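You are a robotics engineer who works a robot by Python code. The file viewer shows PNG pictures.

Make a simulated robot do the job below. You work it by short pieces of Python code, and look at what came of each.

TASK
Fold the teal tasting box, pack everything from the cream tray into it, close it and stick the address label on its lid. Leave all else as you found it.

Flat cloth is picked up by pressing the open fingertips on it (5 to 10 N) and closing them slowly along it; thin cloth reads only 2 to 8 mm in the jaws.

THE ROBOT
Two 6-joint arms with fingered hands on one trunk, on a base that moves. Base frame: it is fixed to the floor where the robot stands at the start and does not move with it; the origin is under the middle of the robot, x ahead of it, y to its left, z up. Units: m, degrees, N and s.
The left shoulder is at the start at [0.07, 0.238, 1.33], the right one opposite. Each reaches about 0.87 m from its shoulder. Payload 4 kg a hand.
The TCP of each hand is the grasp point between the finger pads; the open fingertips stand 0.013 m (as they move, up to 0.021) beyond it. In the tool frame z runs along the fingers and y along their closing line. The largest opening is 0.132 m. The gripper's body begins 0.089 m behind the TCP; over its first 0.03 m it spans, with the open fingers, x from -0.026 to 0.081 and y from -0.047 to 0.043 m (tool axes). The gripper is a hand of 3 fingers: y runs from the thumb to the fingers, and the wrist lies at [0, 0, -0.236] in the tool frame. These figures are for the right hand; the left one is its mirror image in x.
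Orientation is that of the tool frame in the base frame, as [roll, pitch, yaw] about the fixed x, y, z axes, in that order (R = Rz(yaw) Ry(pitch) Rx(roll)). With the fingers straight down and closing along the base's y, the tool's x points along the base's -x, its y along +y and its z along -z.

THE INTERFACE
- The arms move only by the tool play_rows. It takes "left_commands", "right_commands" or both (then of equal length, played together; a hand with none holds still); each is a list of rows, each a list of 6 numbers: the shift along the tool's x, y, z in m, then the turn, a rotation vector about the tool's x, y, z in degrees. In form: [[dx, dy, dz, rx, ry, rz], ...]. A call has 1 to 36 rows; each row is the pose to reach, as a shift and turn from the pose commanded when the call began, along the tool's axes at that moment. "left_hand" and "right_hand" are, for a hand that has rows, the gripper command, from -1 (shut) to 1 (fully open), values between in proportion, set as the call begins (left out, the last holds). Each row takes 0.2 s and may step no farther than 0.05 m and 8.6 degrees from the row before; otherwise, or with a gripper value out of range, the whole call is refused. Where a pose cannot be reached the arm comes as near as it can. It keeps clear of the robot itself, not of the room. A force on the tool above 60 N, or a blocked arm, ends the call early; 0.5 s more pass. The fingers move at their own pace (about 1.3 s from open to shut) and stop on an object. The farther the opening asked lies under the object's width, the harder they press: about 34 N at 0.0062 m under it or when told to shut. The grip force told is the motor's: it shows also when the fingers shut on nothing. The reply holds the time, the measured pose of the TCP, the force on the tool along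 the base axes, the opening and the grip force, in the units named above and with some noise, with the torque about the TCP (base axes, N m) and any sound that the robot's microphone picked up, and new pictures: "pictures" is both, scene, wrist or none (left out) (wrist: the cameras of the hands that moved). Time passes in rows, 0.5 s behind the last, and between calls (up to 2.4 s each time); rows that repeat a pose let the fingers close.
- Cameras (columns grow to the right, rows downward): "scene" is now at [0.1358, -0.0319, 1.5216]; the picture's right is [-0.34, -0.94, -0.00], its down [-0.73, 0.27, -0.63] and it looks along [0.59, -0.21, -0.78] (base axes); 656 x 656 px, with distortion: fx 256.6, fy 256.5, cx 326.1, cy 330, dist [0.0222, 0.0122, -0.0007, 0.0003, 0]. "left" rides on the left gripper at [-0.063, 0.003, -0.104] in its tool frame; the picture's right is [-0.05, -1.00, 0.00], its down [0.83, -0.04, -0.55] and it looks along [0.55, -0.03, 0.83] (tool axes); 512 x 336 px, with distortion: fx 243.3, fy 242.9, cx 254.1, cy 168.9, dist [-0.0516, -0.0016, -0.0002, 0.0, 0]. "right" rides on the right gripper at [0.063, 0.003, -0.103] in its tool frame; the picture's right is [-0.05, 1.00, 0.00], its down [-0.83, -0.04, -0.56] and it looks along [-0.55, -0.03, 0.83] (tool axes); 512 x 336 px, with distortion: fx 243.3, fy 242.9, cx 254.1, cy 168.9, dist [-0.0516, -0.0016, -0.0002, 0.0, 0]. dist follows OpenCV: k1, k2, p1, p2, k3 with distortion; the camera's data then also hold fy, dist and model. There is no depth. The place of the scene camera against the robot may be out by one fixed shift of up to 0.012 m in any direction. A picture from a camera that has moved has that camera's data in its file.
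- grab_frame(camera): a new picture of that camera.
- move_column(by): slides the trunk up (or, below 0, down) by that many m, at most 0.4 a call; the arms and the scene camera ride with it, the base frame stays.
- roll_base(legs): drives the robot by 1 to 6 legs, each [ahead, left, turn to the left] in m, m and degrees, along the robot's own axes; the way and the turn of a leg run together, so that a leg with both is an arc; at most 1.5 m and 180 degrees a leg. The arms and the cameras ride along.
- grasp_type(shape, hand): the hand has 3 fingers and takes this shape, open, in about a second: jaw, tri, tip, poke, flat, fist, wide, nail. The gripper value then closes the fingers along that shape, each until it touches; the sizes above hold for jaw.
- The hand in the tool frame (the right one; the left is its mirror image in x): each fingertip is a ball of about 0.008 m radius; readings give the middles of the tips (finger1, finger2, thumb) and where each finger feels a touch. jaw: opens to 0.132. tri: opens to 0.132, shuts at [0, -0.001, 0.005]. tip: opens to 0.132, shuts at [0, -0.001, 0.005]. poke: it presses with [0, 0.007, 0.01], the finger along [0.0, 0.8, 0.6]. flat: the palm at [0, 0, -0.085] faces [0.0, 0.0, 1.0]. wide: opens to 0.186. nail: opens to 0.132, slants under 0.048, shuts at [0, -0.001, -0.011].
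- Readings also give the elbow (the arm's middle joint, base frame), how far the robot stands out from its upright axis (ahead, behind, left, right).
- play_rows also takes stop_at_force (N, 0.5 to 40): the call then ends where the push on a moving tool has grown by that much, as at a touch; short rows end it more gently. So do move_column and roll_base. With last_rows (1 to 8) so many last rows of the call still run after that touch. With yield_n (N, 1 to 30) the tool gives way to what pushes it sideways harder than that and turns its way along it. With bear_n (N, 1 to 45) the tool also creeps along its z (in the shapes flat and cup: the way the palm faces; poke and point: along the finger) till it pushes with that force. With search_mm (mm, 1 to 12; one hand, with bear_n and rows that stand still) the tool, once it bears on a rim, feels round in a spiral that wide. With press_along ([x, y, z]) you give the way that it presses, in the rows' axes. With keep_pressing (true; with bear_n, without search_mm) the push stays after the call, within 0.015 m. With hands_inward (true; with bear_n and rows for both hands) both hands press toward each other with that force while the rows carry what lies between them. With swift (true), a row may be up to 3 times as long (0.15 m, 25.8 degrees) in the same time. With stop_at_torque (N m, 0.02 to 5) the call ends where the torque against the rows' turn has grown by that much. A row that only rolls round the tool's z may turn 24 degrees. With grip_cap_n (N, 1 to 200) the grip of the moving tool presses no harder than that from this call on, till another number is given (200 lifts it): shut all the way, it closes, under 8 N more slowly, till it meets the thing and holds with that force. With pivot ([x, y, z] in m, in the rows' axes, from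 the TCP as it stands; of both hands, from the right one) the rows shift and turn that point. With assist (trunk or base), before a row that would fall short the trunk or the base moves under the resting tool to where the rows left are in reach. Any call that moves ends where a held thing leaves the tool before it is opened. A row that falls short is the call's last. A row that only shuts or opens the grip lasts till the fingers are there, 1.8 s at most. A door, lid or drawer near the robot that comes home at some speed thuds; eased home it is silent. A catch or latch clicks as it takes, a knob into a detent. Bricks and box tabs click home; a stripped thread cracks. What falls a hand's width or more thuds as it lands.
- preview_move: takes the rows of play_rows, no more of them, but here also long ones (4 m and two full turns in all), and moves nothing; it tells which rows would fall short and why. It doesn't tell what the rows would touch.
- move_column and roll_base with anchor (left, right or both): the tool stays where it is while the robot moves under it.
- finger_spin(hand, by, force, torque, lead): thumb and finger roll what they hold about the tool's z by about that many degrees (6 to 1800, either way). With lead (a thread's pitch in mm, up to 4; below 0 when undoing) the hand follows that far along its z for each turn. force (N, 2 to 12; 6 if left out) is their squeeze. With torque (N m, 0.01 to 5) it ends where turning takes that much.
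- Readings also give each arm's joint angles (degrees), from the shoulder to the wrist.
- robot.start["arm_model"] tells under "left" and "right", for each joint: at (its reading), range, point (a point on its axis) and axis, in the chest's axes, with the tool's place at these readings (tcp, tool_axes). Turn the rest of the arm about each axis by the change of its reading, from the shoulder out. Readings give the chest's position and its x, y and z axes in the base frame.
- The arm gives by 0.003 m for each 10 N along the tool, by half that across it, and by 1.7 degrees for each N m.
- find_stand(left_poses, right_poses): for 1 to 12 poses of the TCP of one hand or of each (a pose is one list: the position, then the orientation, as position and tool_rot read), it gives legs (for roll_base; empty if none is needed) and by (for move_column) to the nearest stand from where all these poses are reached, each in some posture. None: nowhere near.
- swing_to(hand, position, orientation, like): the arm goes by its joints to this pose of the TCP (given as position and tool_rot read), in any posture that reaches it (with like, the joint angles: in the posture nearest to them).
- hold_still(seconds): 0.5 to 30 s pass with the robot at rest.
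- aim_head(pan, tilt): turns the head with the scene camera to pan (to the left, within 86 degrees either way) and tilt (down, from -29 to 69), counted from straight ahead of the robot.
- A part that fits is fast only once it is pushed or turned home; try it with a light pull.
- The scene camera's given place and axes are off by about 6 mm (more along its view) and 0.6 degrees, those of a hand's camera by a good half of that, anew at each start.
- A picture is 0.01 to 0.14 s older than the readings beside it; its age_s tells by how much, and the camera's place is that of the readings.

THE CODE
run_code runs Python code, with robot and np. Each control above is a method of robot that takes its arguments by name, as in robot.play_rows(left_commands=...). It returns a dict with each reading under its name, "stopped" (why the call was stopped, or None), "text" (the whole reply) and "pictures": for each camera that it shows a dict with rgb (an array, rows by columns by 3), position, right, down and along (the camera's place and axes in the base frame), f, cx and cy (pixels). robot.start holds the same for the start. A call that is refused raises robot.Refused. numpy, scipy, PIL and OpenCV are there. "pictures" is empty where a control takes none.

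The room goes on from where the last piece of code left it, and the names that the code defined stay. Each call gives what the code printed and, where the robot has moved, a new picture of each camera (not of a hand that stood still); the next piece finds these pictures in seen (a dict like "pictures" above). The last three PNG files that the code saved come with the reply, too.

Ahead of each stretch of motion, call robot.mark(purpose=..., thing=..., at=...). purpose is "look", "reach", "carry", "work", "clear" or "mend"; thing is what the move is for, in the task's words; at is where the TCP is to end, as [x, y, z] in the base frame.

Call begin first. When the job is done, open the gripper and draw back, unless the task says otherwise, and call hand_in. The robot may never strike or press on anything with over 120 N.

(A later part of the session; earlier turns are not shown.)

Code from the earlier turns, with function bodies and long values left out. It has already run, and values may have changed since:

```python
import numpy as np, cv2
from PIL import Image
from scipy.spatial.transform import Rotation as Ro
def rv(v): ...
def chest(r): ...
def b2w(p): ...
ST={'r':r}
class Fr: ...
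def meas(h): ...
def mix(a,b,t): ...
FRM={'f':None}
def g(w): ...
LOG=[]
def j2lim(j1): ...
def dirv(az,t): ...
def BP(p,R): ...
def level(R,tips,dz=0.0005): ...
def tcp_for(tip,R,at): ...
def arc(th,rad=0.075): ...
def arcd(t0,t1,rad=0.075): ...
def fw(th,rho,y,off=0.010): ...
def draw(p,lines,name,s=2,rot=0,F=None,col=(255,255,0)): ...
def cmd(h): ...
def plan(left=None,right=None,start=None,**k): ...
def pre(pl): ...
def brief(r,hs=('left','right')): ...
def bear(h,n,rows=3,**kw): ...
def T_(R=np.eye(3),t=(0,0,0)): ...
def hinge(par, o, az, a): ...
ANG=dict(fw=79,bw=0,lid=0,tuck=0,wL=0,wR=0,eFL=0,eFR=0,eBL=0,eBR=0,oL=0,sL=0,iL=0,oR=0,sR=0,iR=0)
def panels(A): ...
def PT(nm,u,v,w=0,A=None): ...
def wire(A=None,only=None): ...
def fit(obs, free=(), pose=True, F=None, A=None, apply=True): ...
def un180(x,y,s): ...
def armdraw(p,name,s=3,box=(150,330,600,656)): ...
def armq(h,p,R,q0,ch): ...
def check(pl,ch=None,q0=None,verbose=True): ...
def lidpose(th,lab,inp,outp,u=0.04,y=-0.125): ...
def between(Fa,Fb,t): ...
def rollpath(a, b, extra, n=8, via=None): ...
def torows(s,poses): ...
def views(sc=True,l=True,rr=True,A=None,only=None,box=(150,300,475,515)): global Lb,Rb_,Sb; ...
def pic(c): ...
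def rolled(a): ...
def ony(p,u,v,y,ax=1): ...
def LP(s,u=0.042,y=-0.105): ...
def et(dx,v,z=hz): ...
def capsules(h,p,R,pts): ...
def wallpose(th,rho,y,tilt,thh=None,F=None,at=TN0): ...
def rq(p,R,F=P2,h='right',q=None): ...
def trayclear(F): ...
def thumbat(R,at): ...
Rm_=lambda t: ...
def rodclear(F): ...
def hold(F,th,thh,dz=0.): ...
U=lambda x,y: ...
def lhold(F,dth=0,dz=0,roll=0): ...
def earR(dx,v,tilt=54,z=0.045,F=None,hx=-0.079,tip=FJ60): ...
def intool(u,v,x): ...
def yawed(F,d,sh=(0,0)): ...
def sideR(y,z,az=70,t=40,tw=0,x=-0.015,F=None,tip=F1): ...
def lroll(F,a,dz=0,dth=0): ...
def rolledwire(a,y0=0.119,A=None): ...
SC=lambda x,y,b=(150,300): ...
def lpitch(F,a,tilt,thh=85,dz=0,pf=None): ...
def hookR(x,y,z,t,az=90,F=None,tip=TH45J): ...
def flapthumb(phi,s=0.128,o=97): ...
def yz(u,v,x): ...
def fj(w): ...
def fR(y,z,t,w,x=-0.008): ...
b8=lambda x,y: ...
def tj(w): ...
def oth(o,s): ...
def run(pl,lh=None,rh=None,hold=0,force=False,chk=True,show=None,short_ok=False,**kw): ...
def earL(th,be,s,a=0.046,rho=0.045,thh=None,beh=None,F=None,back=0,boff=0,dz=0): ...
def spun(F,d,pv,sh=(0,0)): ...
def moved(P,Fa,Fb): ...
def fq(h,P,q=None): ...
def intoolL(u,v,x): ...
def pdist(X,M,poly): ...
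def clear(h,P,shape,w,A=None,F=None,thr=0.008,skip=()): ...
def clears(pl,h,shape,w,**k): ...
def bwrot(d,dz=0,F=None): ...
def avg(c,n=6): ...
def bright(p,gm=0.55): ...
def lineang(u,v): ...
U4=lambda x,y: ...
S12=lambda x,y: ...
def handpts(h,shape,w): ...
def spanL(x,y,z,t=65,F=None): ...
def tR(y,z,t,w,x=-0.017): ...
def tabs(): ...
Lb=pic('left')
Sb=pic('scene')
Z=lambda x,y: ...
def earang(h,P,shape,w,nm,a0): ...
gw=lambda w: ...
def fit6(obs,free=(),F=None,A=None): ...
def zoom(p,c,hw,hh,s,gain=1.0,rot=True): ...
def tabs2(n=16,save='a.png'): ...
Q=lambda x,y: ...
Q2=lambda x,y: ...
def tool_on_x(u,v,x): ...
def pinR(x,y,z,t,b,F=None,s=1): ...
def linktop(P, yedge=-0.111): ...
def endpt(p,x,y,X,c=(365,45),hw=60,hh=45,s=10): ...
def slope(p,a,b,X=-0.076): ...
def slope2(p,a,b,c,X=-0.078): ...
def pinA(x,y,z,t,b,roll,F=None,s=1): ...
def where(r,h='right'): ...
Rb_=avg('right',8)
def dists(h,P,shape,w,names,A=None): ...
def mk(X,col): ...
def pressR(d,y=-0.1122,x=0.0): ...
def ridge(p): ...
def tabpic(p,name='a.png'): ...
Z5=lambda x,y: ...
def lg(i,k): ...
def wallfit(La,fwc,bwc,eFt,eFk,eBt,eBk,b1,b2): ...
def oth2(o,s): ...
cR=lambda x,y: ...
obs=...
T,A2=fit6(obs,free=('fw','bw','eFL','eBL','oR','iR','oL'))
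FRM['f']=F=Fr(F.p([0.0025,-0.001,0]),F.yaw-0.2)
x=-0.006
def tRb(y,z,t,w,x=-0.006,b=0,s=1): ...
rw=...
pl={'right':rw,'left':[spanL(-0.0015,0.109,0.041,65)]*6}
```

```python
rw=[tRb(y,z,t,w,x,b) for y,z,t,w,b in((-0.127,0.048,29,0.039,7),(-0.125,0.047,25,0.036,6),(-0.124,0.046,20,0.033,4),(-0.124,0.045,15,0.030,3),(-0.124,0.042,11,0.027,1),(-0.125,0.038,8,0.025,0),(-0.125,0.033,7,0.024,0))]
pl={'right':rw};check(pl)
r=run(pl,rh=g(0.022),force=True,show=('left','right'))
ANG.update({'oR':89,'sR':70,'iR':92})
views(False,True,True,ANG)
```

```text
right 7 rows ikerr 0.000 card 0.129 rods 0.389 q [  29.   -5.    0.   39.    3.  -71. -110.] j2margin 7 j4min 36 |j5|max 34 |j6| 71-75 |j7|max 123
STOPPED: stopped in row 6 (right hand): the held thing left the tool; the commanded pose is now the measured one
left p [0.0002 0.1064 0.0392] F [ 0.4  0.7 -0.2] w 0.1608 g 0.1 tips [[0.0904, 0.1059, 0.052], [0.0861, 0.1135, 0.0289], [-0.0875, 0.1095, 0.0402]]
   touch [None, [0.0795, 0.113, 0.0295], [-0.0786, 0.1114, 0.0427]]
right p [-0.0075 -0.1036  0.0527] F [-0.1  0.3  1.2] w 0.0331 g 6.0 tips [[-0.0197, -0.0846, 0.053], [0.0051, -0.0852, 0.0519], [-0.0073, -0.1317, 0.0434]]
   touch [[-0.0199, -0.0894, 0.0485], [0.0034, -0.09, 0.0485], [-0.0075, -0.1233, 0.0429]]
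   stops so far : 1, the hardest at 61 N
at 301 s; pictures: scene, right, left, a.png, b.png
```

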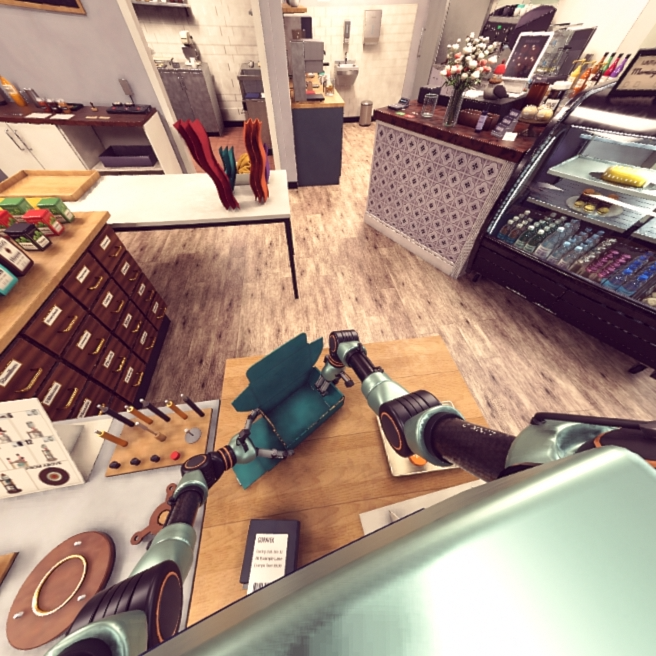

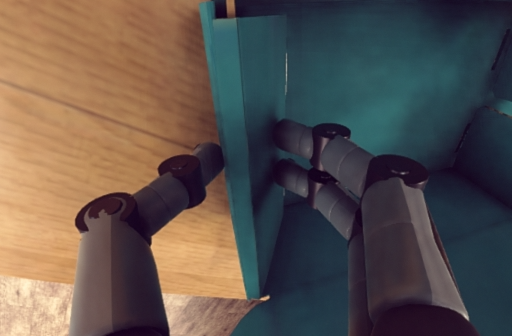

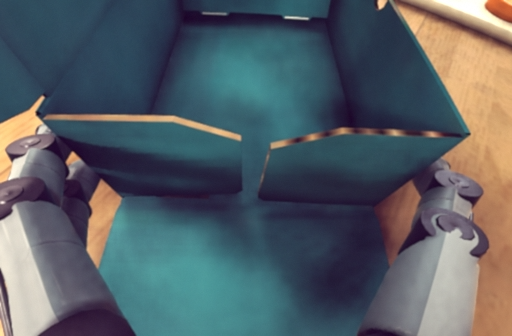

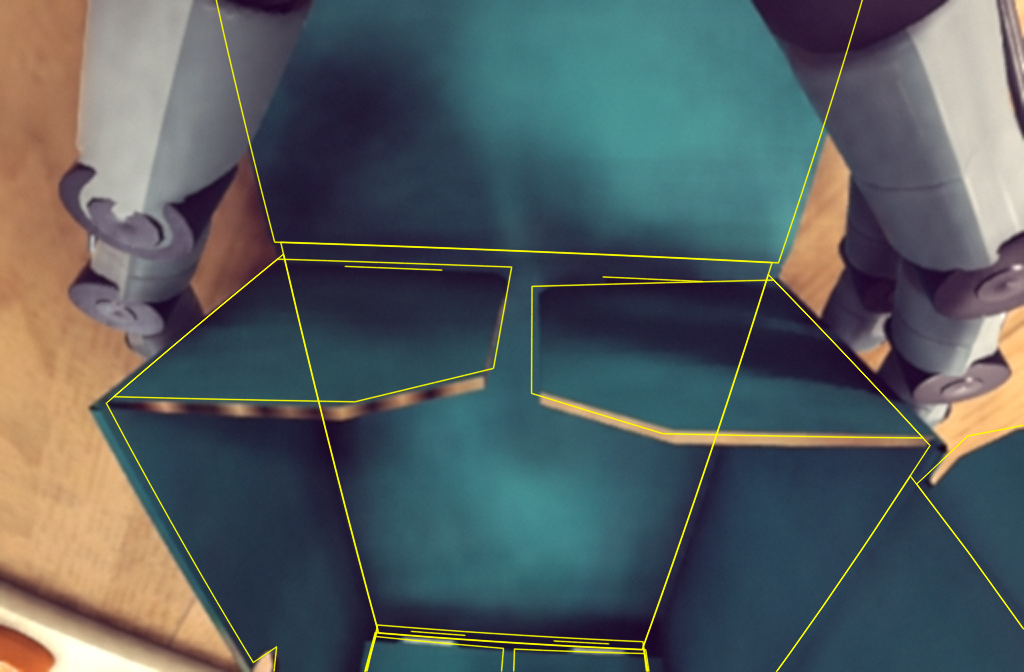

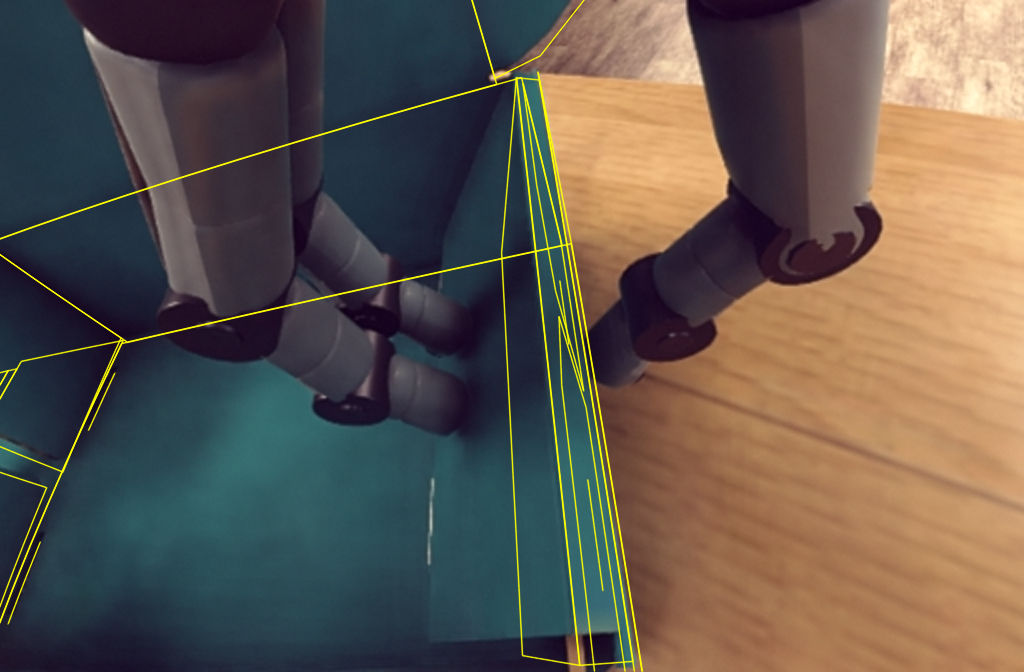

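```python
rw=[tRb(y,z,t,w,x,0) for y,z,t,w in((-0.128,0.040,9,0.028),(-0.127,0.035,7,0.023),(-0.127,0.031,7,0.018),(-0.127,0.028,7,0.014),(-0.127,0.026,7,0.011),(-0.1275,0.025,7,0.008))]
r=run({'right':rw},rh=g(0.0),force=True,show=('left','right'),hold=4,grip_cap_n=14)
ANG.update({'oR':90,'sR':70,'iR':110})
views(False,True,True,ANG)
La=avg('left',8);zoom(La,(256,20),90,20,7,2.4,rot=False).save('c.png')
```

```text
left p [0.0022 0.1088 0.0407] Fmean [ 0.27  0.61 -0.02] w 0.1613 g 1.1 tips [[0.09, 0.1062, 0.0527], [0.089, 0.1165, 0.0305], [-0.086, 0.1133, 0.0432]]
   touch [[0.0793, 0.1177, 0.0577], None, [-0.0761, 0.1148, 0.0452]]
right p [-0.0025 -0.1078  0.0387] Fmean [-2.66  6.49 18.55] w 0.0164 g 13.9 tips [[-0.0148, -0.0963, 0.0364], [0.0098, -0.0957, 0.0354], [-0.0022, -0.1237, 0.0344]]
   touch [[-0.0135, -0.1008, 0.0358], [0.0096, -0.1013, 0.0358], [-0.0028, -0.1171, 0.0343]]
   stops so far : 1, the hardest at 61 N
at 305 s; pictures: scene, right, left, a.png, b.png, c.png
```

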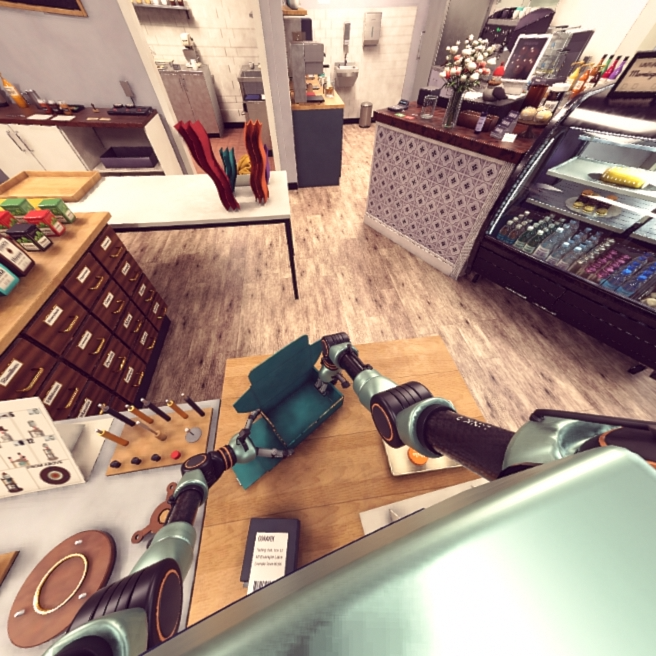

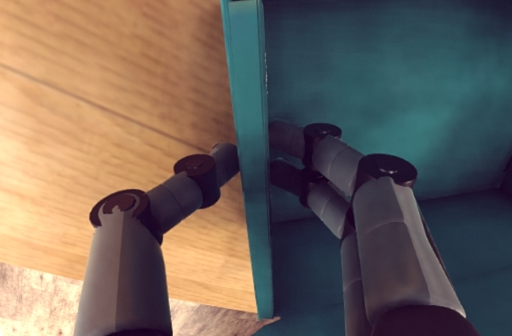

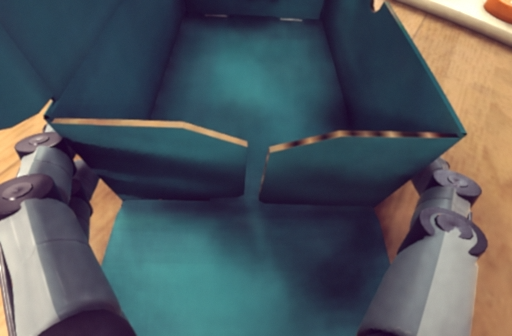

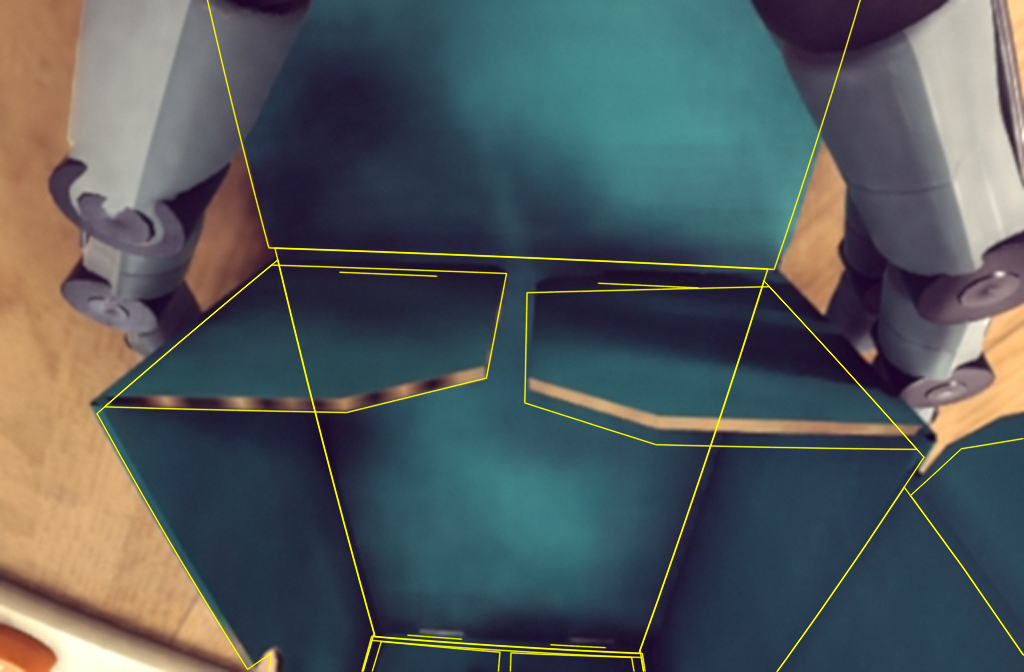

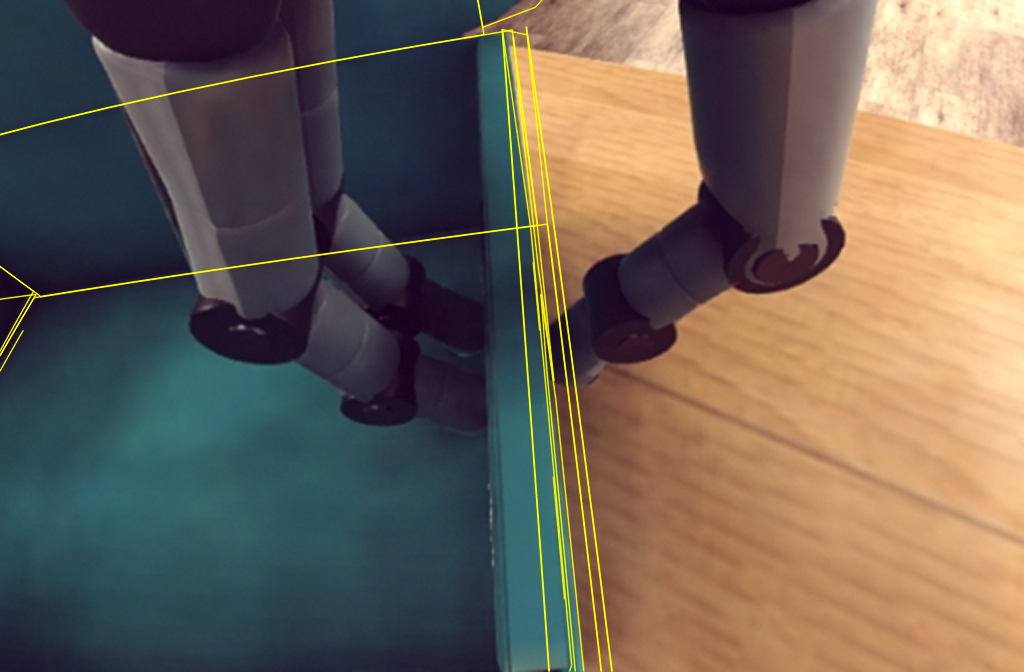

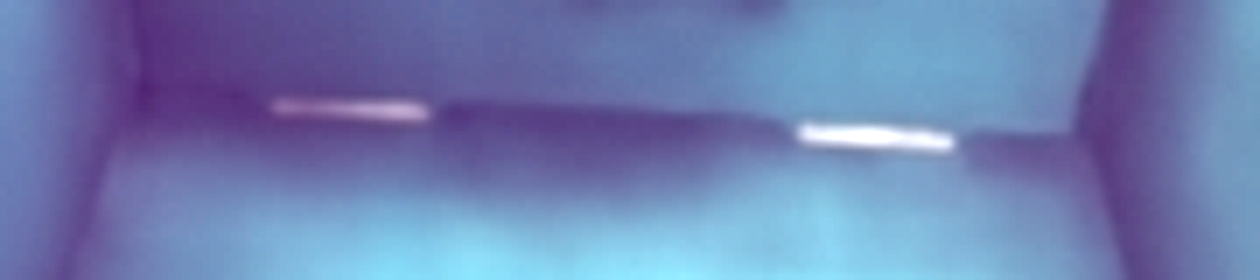

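```python
p,R=meas('right');Rc=cmd('right')[1]
rw=[(p+F.R@np.array([0,dy,dz]),Rc) for dy,dz in((-0.002,-0.003),(-0.0005,0.0005),(-0.0015,0.001),(-0.003,0.001),(-0.004,0.001))]
r=run({'right':rw},rh=-1,force=True,show=('left','right'),hold=4,grip_cap_n=34)
views(False,True,True,ANG)
La=avg('left',8);zoom(La,(256,20),90,20,7,2.4,rot=False).save('c.png')
```

```text
left p [0.0018 0.1081 0.0395] Fmean [ 0.27  1.25 -0.02] w 0.1607 g 0.5 tips [[0.0897, 0.1059, 0.0515], [0.0886, 0.1163, 0.0293], [-0.0876, 0.1125, 0.041]]
   touch [[0.0789, 0.1201, 0.0578], None, [-0.0778, 0.1158, 0.0453]]
right p [-0.0016 -0.1084  0.0391] Fmean [-0.4  -1.34  0.05] w 0.0139 g 33.8 tips [[-0.0134, -0.1021, 0.0369], [0.0109, -0.1018, 0.0361], [-0.0021, -0.1219, 0.0367]]
   touch [[-0.0127, -0.1079, 0.0373], [0.011, -0.1071, 0.0361], [-0.0013, -0.1159, 0.036]]
   stops so far : 1, the hardest at 61 N
Traceback (most recent call last):
  File "code242", line 4, in <module>
    views(False,True,True,ANG)
    ~~~~~^^^^^^^^^^^^^^^^^^^^^
  File "code52", line 16, in views
    if l: draw(Lb,W_,'a.png',2,180)
          ~~~~^^^^^^^^^^^^^^^^^^^^^
  File "code38", line 18, in draw
    uv=(proj(p,X)+.5)*s-.5
        ~~~~^^^^^
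  File "code2", line 10, in proj
    K,d=Kd(p); X=np.atleast_2d(X); c=(X-np.array(p['position']))@Rc(p)
                                                                 ~~^^^
TypeError: 'numpy.ndarray' object is not callable
at 307 s; pictures: scene
```

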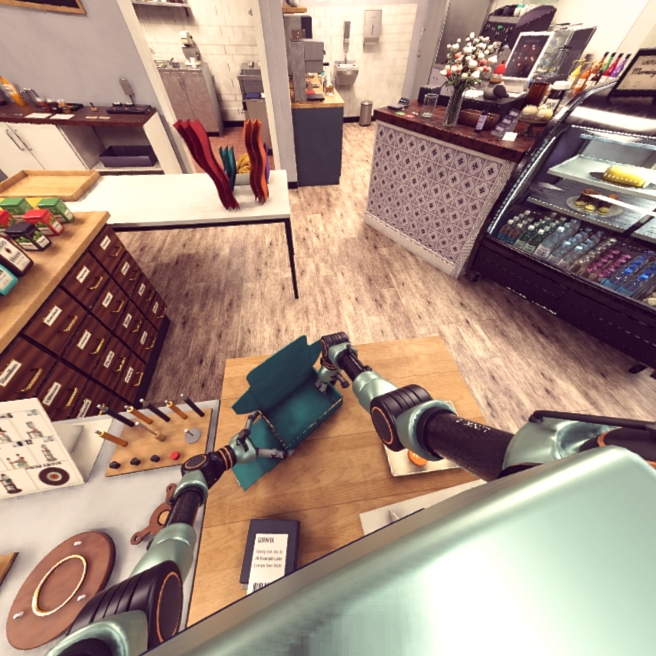

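```python
def Rc(p): return np.array([p['right'],p['down'],p['along']],float).T
views(False,True,True,ANG)
La=avg('left',8);zoom(La,(256,20),90,20,7,2.4,rot=False).save('c.png')
```

```text
at 307 s; pictures: a.png, b.png, c.png
```

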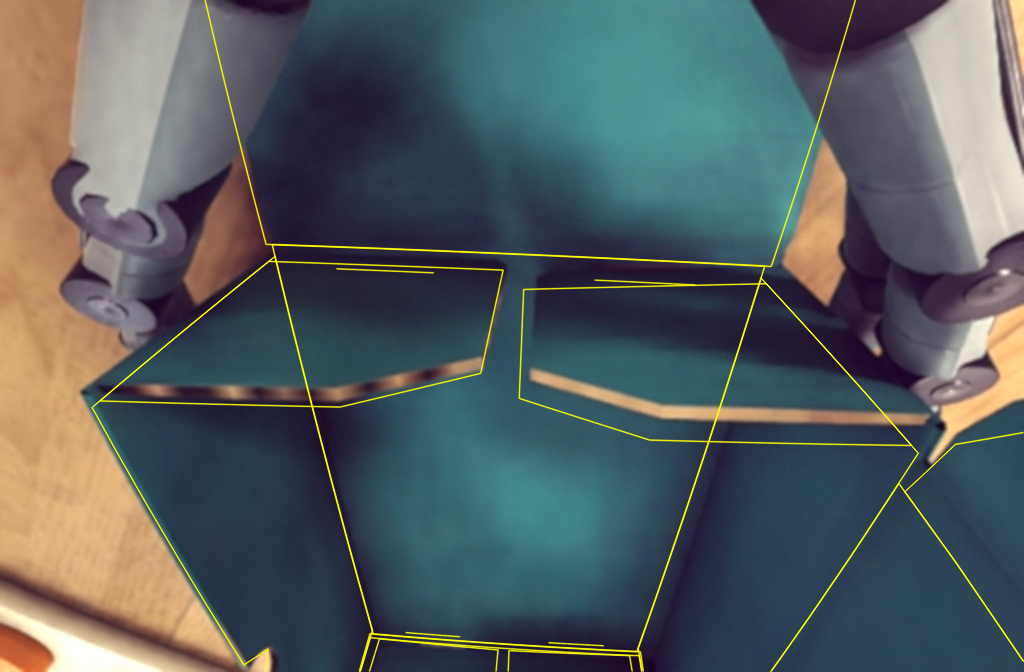

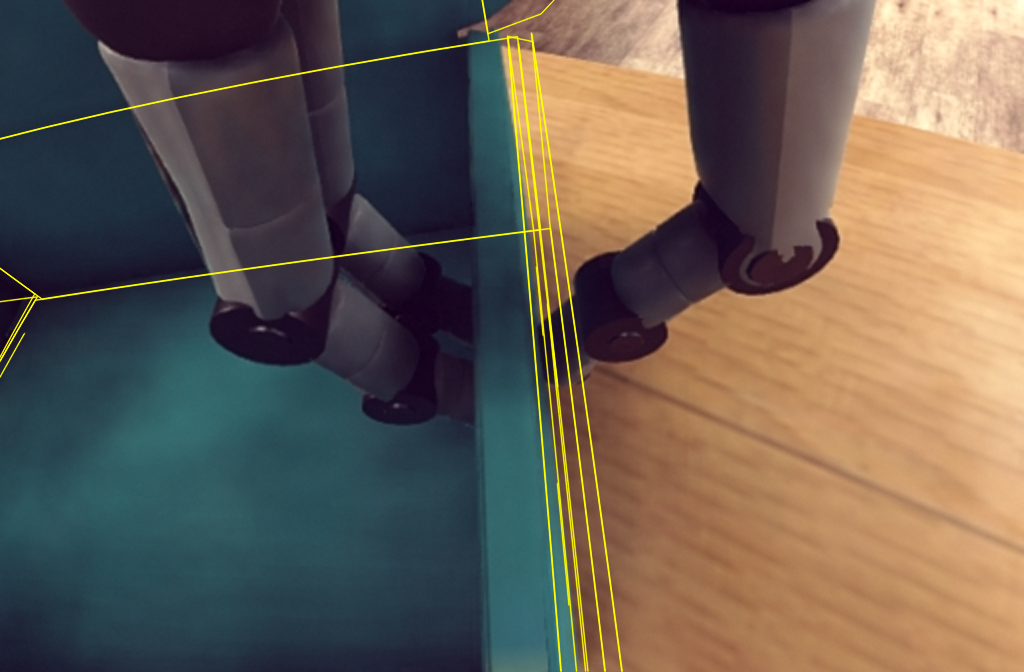

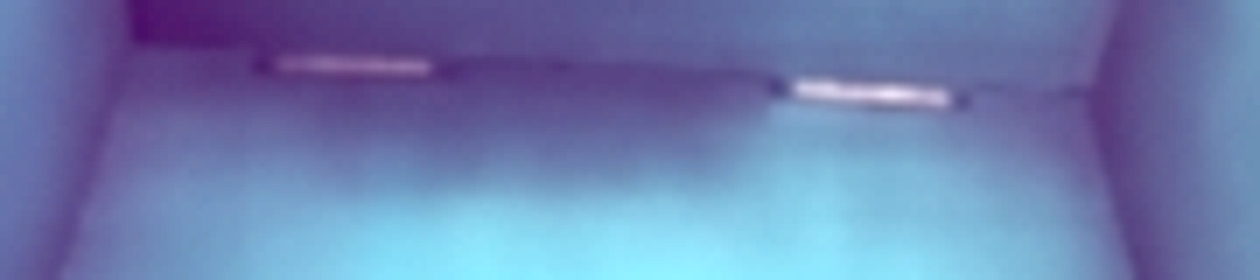

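```python
p,R=cmd('right')
rw=[(p+F.R@np.array([-0.3*d,0.15*d,-d]),R) for d in (0.004,0.008,0.012)]
r=run({'right':rw},force=True,show=('right',),hold=2)
La=avg('left',8);a=zoom(La,(256,20),90,20,7,2.4,rot=False)
r=run({'right':[cmd('right')]*3},force=True,show=('left','right'),grip_cap_n=6)
La=avg('left',8);b=zoom(La,(256,20),90,20,7,2.4,rot=False)
Image.fromarray(np.vstack([np.array(a),np.array(b)])).save('c.png')
```

```text
right p [-0.0024 -0.1081  0.0358] Fmean [-2.38 -2.34 17.48] w 0.014 g 34.2 tips [[-0.0142, -0.1018, 0.0335], [0.0092, -0.102, 0.0337], [-0.0025, -0.1212, 0.0342]]
   touch [[-0.013, -0.1074, 0.0337], [0.0098, -0.1069, 0.0329], [-0.0025, -0.1161, 0.0343]]
   stops so far : 1, the hardest at 61 N
left p [0.0011 0.1083 0.0399] Fmean [0.66 1.16 0.07] w 0.1608 g 0.7 tips [[0.0892, 0.1065, 0.0523], [0.0878, 0.1165, 0.0297], [-0.0883, 0.1127, 0.0414]]
   touch [[0.0775, 0.1196, 0.0596], None, [-0.0787, 0.1172, 0.0456]]
right p [-0.0019 -0.107   0.0317] Fmean [-1.29 -1.7  13.2 ] w 0.0128 g 6.7 tips [[-0.0136, -0.1004, 0.0282], [0.0097, -0.1005, 0.028], [-0.0016, -0.1235, 0.0277]]
   touch [[-0.0129, -0.1068, 0.0284], [0.0099, -0.1066, 0.0292], [-0.0018, -0.1166, 0.0268]]
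   heard : click, click
   stops so far : 1, the hardest at 61 N
at 309 s; pictures: scene, right, c.png
```

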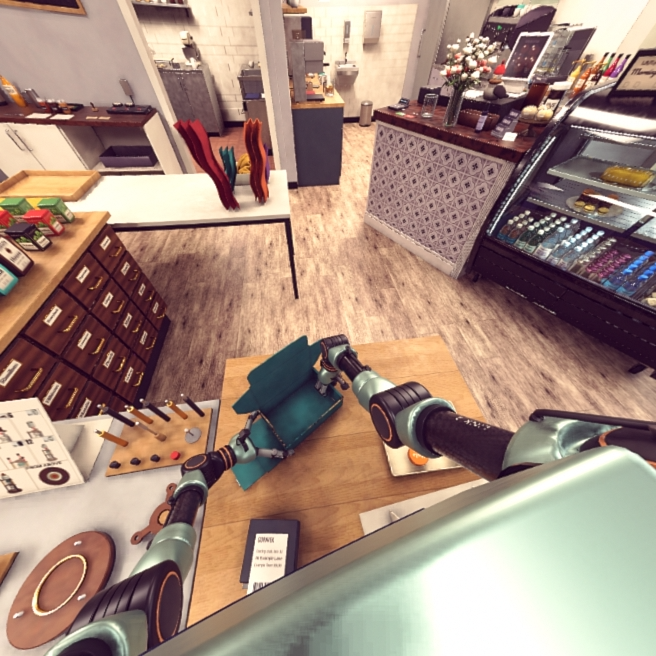

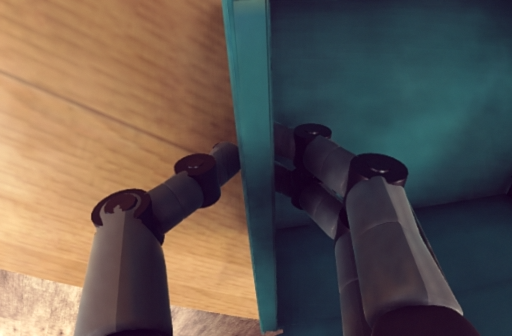

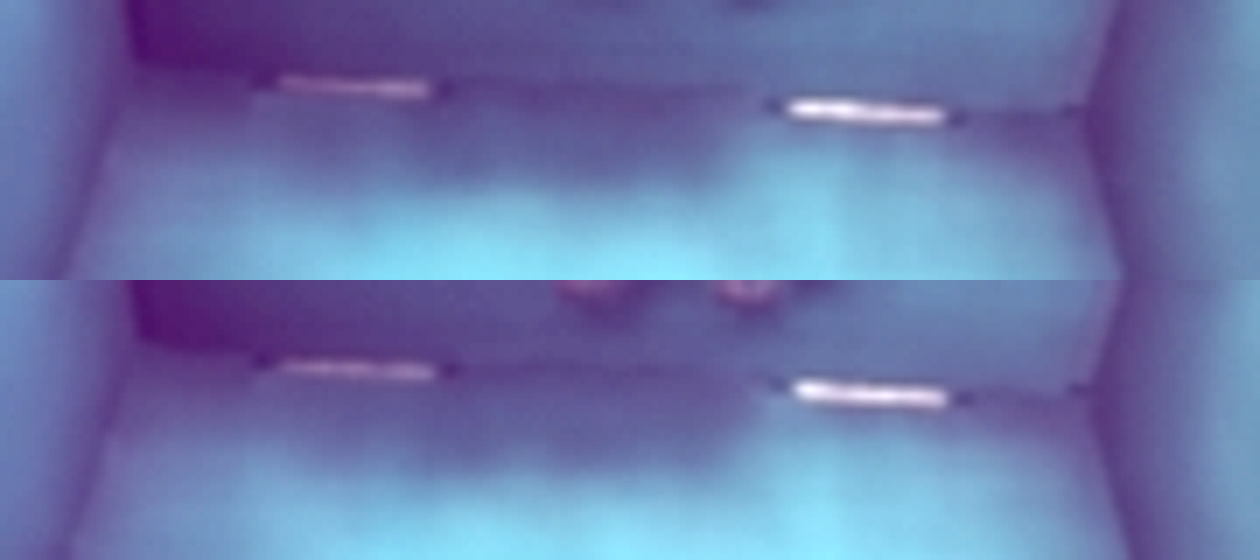

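```python
FRM['f']=F=Fr(F.p([0.0,0.004,0]),F.yaw)
ANG.update({'oR':90,'sR':76,'iR':104,'fw':87.5,'bw':87.5,'oL':1})
def tL(y,z,t,w,x=0.0,b=0):
    R=pinR(0,0,0,t,b,s=-1)[1];return FRM['f'].p([x,y,z])-R@tj(w),R
def fthL(phi,s=0.128,o=92):
    y,z=flapthumb(phi,s,o);return -y,z
ch=chest(ST['r']);q=ST['r']['left_joint angles']
for nm,P,w in (('pre',tL(0.30,0.03,44,0.035),0.035),('hook',tL(0.255,0.013,44,0.035),0.035),('45',tL(*fthL(45),50,0.035),0.035),('90',tL(*fthL(90),62,0.035),0.035),('125',tL(*fthL(125,0.125),75,0.035),0.035),('slide',tL(0.115,0.092,75,0.035),0.035),('wall',tL(0.128,0.06,55,0.055),0.055),('35',tL(0.128,0.05,35,0.04),0.04),('7',tL(0.128,0.03,7,0.008),0.008)):
    q,e,cd,rd,j2=armq('left',*P,q,ch);print(nm,'e %.3f j2 %.1f rod %.3f'%(e,j2,rd),q.round(0),b2w(P[0]-P[1][:,2]*0.236).round(3))
print(F.inv(cmd('right')[0]),F.inv(meas('right')[0]))
```

```text
pre e 0.000 j2 25.7 rod 0.184 [-10.  16.   0.  76.  66. -62. -95.] [0.279 0.419 1.   ]
hook e 0.000 j2 19.3 rod 0.180 [ -6.  10.   0.  70.  60. -60. -96.] [0.304 0.381 0.983]
45 e 0.000 j2 18.5 rod 0.175 [ -9.   9.   0.  86.  61. -65. -87.] [0.315 0.365 1.041]
90 e 0.000 j2 10.6 rod 0.182 [ -6.   1.   0.  85.  65. -66. -91.] [0.345 0.318 1.046]
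125 e 0.000 j2 9.7 rod 0.175 [  -2.    0.    0.   69.   84.  -65. -108.] [0.348 0.313 0.992]
slide e 0.000 j2 11.7 rod 0.172 [   1.    2.    0.   59.   89.  -65. -116.] [0.338 0.329 0.959]
wall e 0.000 j2 7.6 rod 0.174 [ -2.  -2.   0.  72.  58. -61. -94.] [0.358 0.299 1.007]
35 e 0.000 j2 -0.3 rod 0.184 [  0. -10.   0.  76.  25. -65. -78.] [0.392 0.247 1.043]
7 e 0.000 j2 -9.9 rod 0.206 [  9. -19.   0.  63. -14. -70. -61.] [0.446 0.165 1.049]
[-0.0061 -0.114   0.0277] [-0.0019 -0.111   0.0317]
at 309 s; pictures: none, as the robot has not moved
```

```python
Rl=tL(0,0,48,0.035)[1]
lw=[spanL(0,0.15,0.045,65),(F.p([0,0.20,0.085]),mix(spanL(0,0,0,65)[1],Rl,0.25) if False else spanL(0,0,0,60)[1]@rv([0,0,-20])),(F.p([0,0.272,0.10]),Rl)]
print(np.degrees(Ro.from_matrix(spanL(0,0,0,48)[1].T@Rl).as_rotvec()))
pl=plan(left=lw,v=0.035,rad=0.02);n=len(pl['left'])
PR=lambda y,z,t=7,x=0.0:pinR(x,y,z,t,0)
pl['right']=[PR(-0.1145,z,x=-0.003) for z in np.interp(np.arange(n),[0,1,5],[0.033,0.038,0.066])]
check(pl);clears(pl,'left','wide',0.172,thr=0.004)
```

```text
[ 0. -0. 90.]
left 17 rows ikerr 0.000 card 0.342 rods 0.172 q [-13.  18.   0.  85.  70. -64. -90.] j2margin 11 j4min 42 |j5|max 84 |j6| 59-67 |j7|max 90
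right 17 rows ikerr 0.000 card 0.129 rods 0.395 q [  27.   -4.    0.   48.    3.  -77. -110.] j2margin 7 j4min 33 |j5|max 4 |j6| 67-77 |j7|max 111
at 309 s; pictures: scene
```

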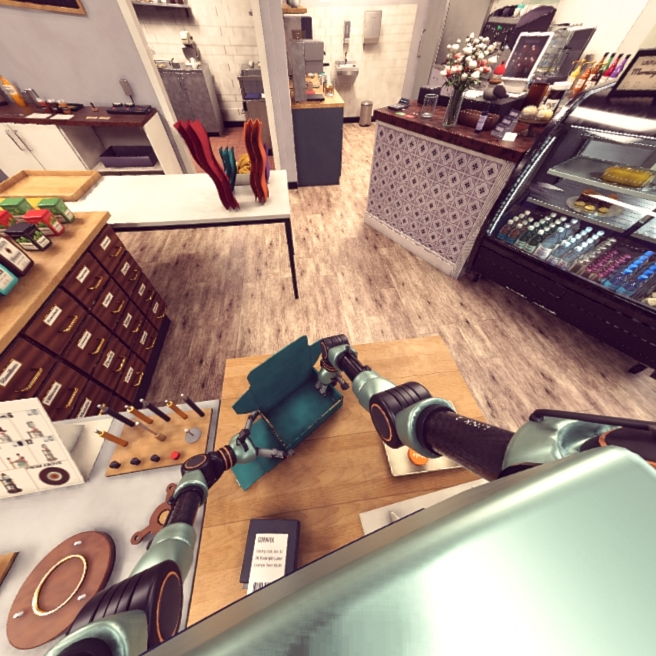

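```python
lw=[spanL(0,0.15,0.045,65),(F.p([0,0.20,0.085]),spanL(0,0,0,60)[1]@rv([0,0,20])),(F.p([0,0.272,0.10]),Rl)]
pl=plan(left=lw,v=0.035,rad=0.02);n=len(pl['left'])
pl['right']=[PR(-0.1145,z,x=-0.003) for z in np.interp(np.arange(n),[0,1,5],[0.033,0.038,0.066])]
check(pl);clears(pl,'left','wide',0.172,thr=0.004)
robot.mark(purpose='reach',thing='left side flap of the teal box',at=pl['left'][-1][0].tolist())
r=run(pl,lh=gw(0.172),rh=g(0.024))
r=robot.grasp_type(shape='jaw',hand='left');ST['r']=r;LOG.append(r['text'])
views(True,True,True,ANG,box=(150,300,475,530))
```

```text
left 14 rows ikerr 0.000 card 0.341 rods 0.172 q [-13.  18.   0.  85.  70. -64. -90.] j2margin 11 j4min 42 |j5|max 84 |j6| 59-66 |j7|max 90
right 14 rows ikerr 0.000 card 0.129 rods 0.395 q [  27.   -4.    0.   48.    3.  -77. -110.] j2margin 7 j4min 33 |j5|max 4 |j6| 67-77 |j7|max 111
left p [0.0004 0.2711 0.1004] F [-0.8  0.4  0.5] w 0.1697 g 0.0 tips [[-0.0107, 0.2148, 0.1753], [0.0127, 0.2151, 0.1744], [0.0001, 0.3413, 0.0361]]
right p [-0.0022 -0.1108  0.0659] F [-0.3  0.7  0.1] w 0.0245 g 0.0 tips [[-0.0144, -0.09, 0.0629], [0.0094, -0.0917, 0.0635], [-0.0032, -0.1313, 0.0593]]
   stops so far : 1, the hardest at 61 N
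at 314 s; pictures: scene, right, left, a.png, b.png, c.png
```

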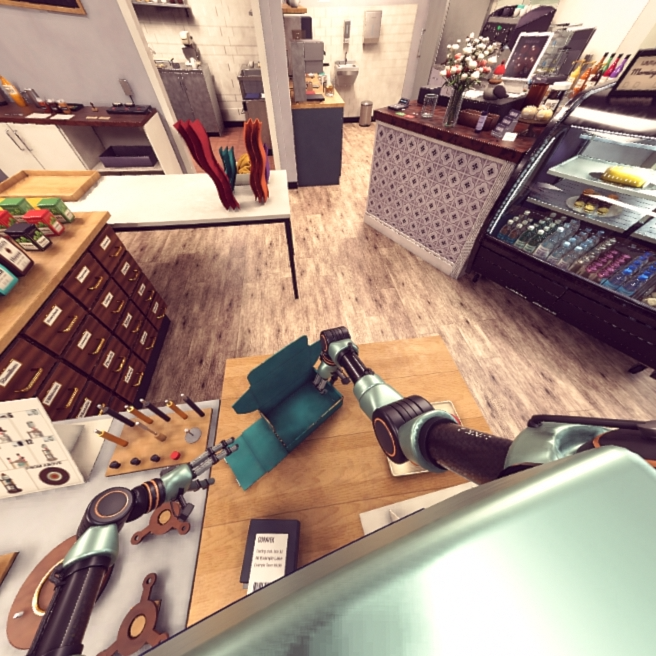

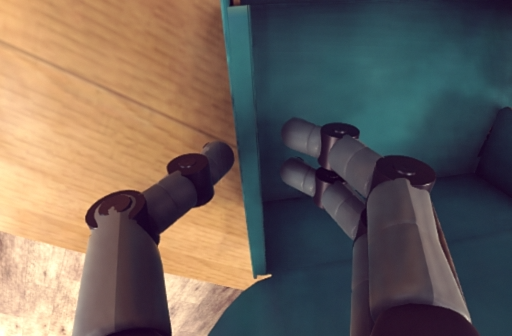

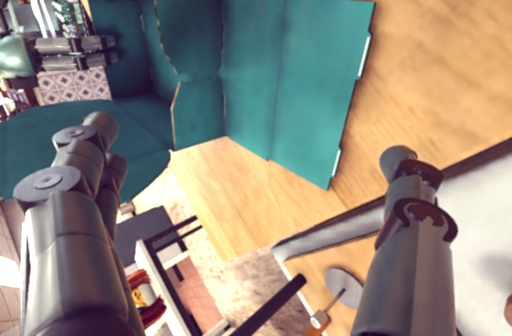

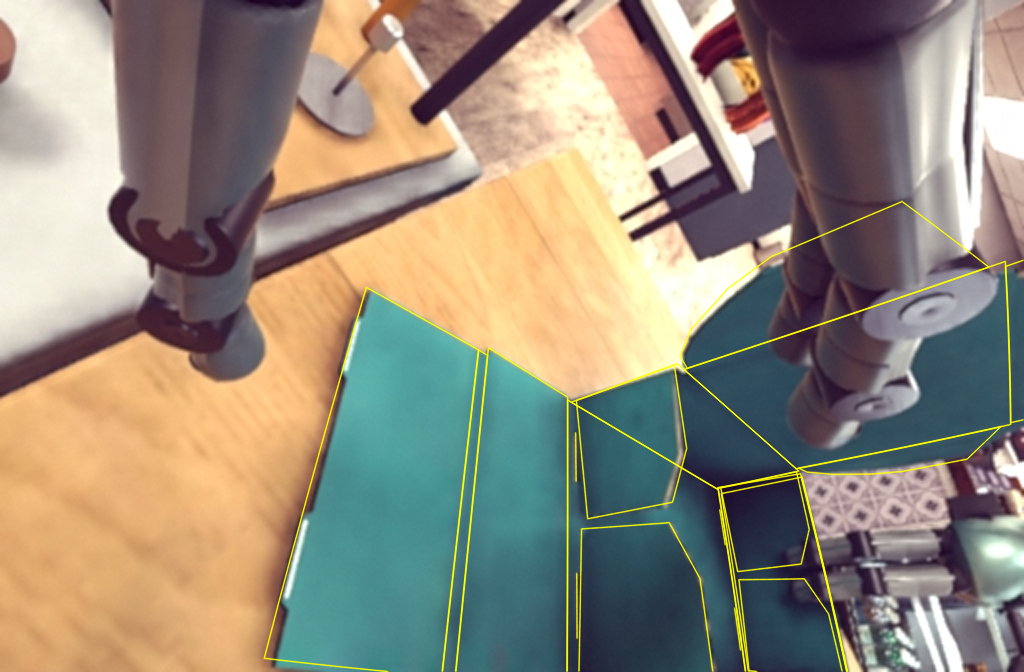

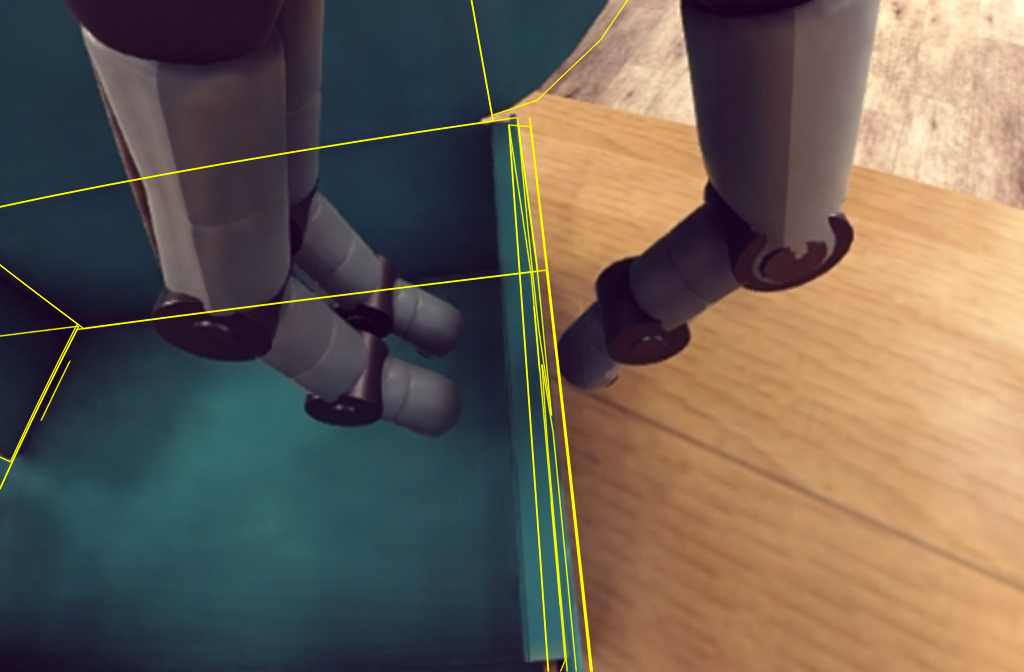

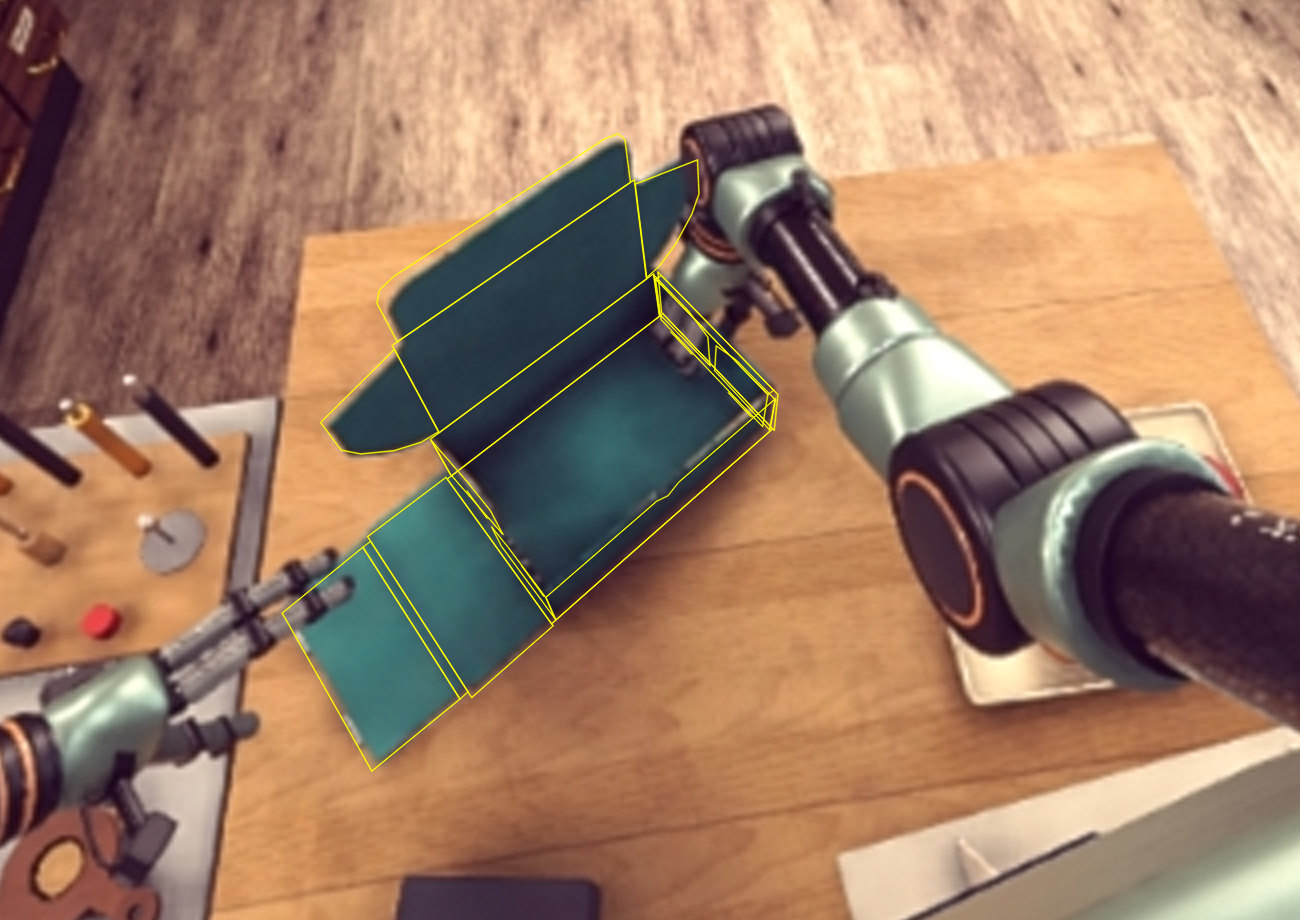

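```python
def tipR(a,d=0.007,ex=0.0):
    p,R=PR(-0.1115+0.1*d,0.066-d,x=-0.003-0.3*d);pv=F.p([0,-0.120,0.002]);Q=F.R@rv([a,0,0])@F.R.T
    return pv+Q@(p-pv)+F.R@np.array([0,-ex,0]),Q@R
print(F.inv(tipR(5,ex=0.003)[0]))
rw=[tipR(0,0)]*4+[tipR(0,0.004),tipR(0,0.007),tipR(1.5,ex=0.002),tipR(3.5,ex=0.003),tipR(5,ex=0.003)]
pl=plan(left=[tL(0.297,0.016,44,0.035)],n=len(rw));pl['right']=rw
check(pl)
for i,P in enumerate(pl['left']): print(clear('left',P,'jaw',max(0.035,0.132-0.018*i)),end=' | ')
robot.mark(purpose='work',thing='teal box, tipped to raise its left flap',at=rw[-1][0].tolist())
r=run(pl,lh=g(0.035),rh=-1,grip_cap_n=25,hold=1)
views(True,True,False,ANG,box=(150,300,475,530))
```

```text
[-0.0051 -0.1188  0.0596]
left 9 rows ikerr 0.000 card 0.400 rods 0.182 q [ -8.  15.   0.  72.  66. -61. -98.] j2margin 24 j4min 72 |j5|max 69 |j6| 61-64 |j7|max 98
right 9 rows ikerr 0.000 card 0.127 rods 0.392 q [  30.   -2.    0.   41.   10.  -76. -113.] j2margin 7 j4min 41 |j5|max 10 |j6| 76-77 |j7|max 113
 |  |  |  |  |  |  |  | table-th0t 6 | left p [-0.0019  0.2813  0.036 ] F [-0.1 -0.2 -0.5] w 0.0353 g 0.1 tips [[-0.0133, 0.2602, 0.0501], [0.0096, 0.2597, 0.0509], [-0.0018, 0.2971, 0.0159]]
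right p [-0.0033 -0.1181  0.0628] F [1.1 2.4 6.6] w 0.0065 g 24.7 tips [[-0.016, -0.1098, 0.0602], [0.0081, -0.1087, 0.06], [-0.0033, -0.1296, 0.0568]]
   touch [[-0.0144, -0.1142, 0.059], [0.0088, -0.114, 0.0594], [-0.0034, -0.1235, 0.0575]]
   stops so far : 1, the hardest at 61 N
at 316 s; pictures: scene, right, left, a.png, c.png
```

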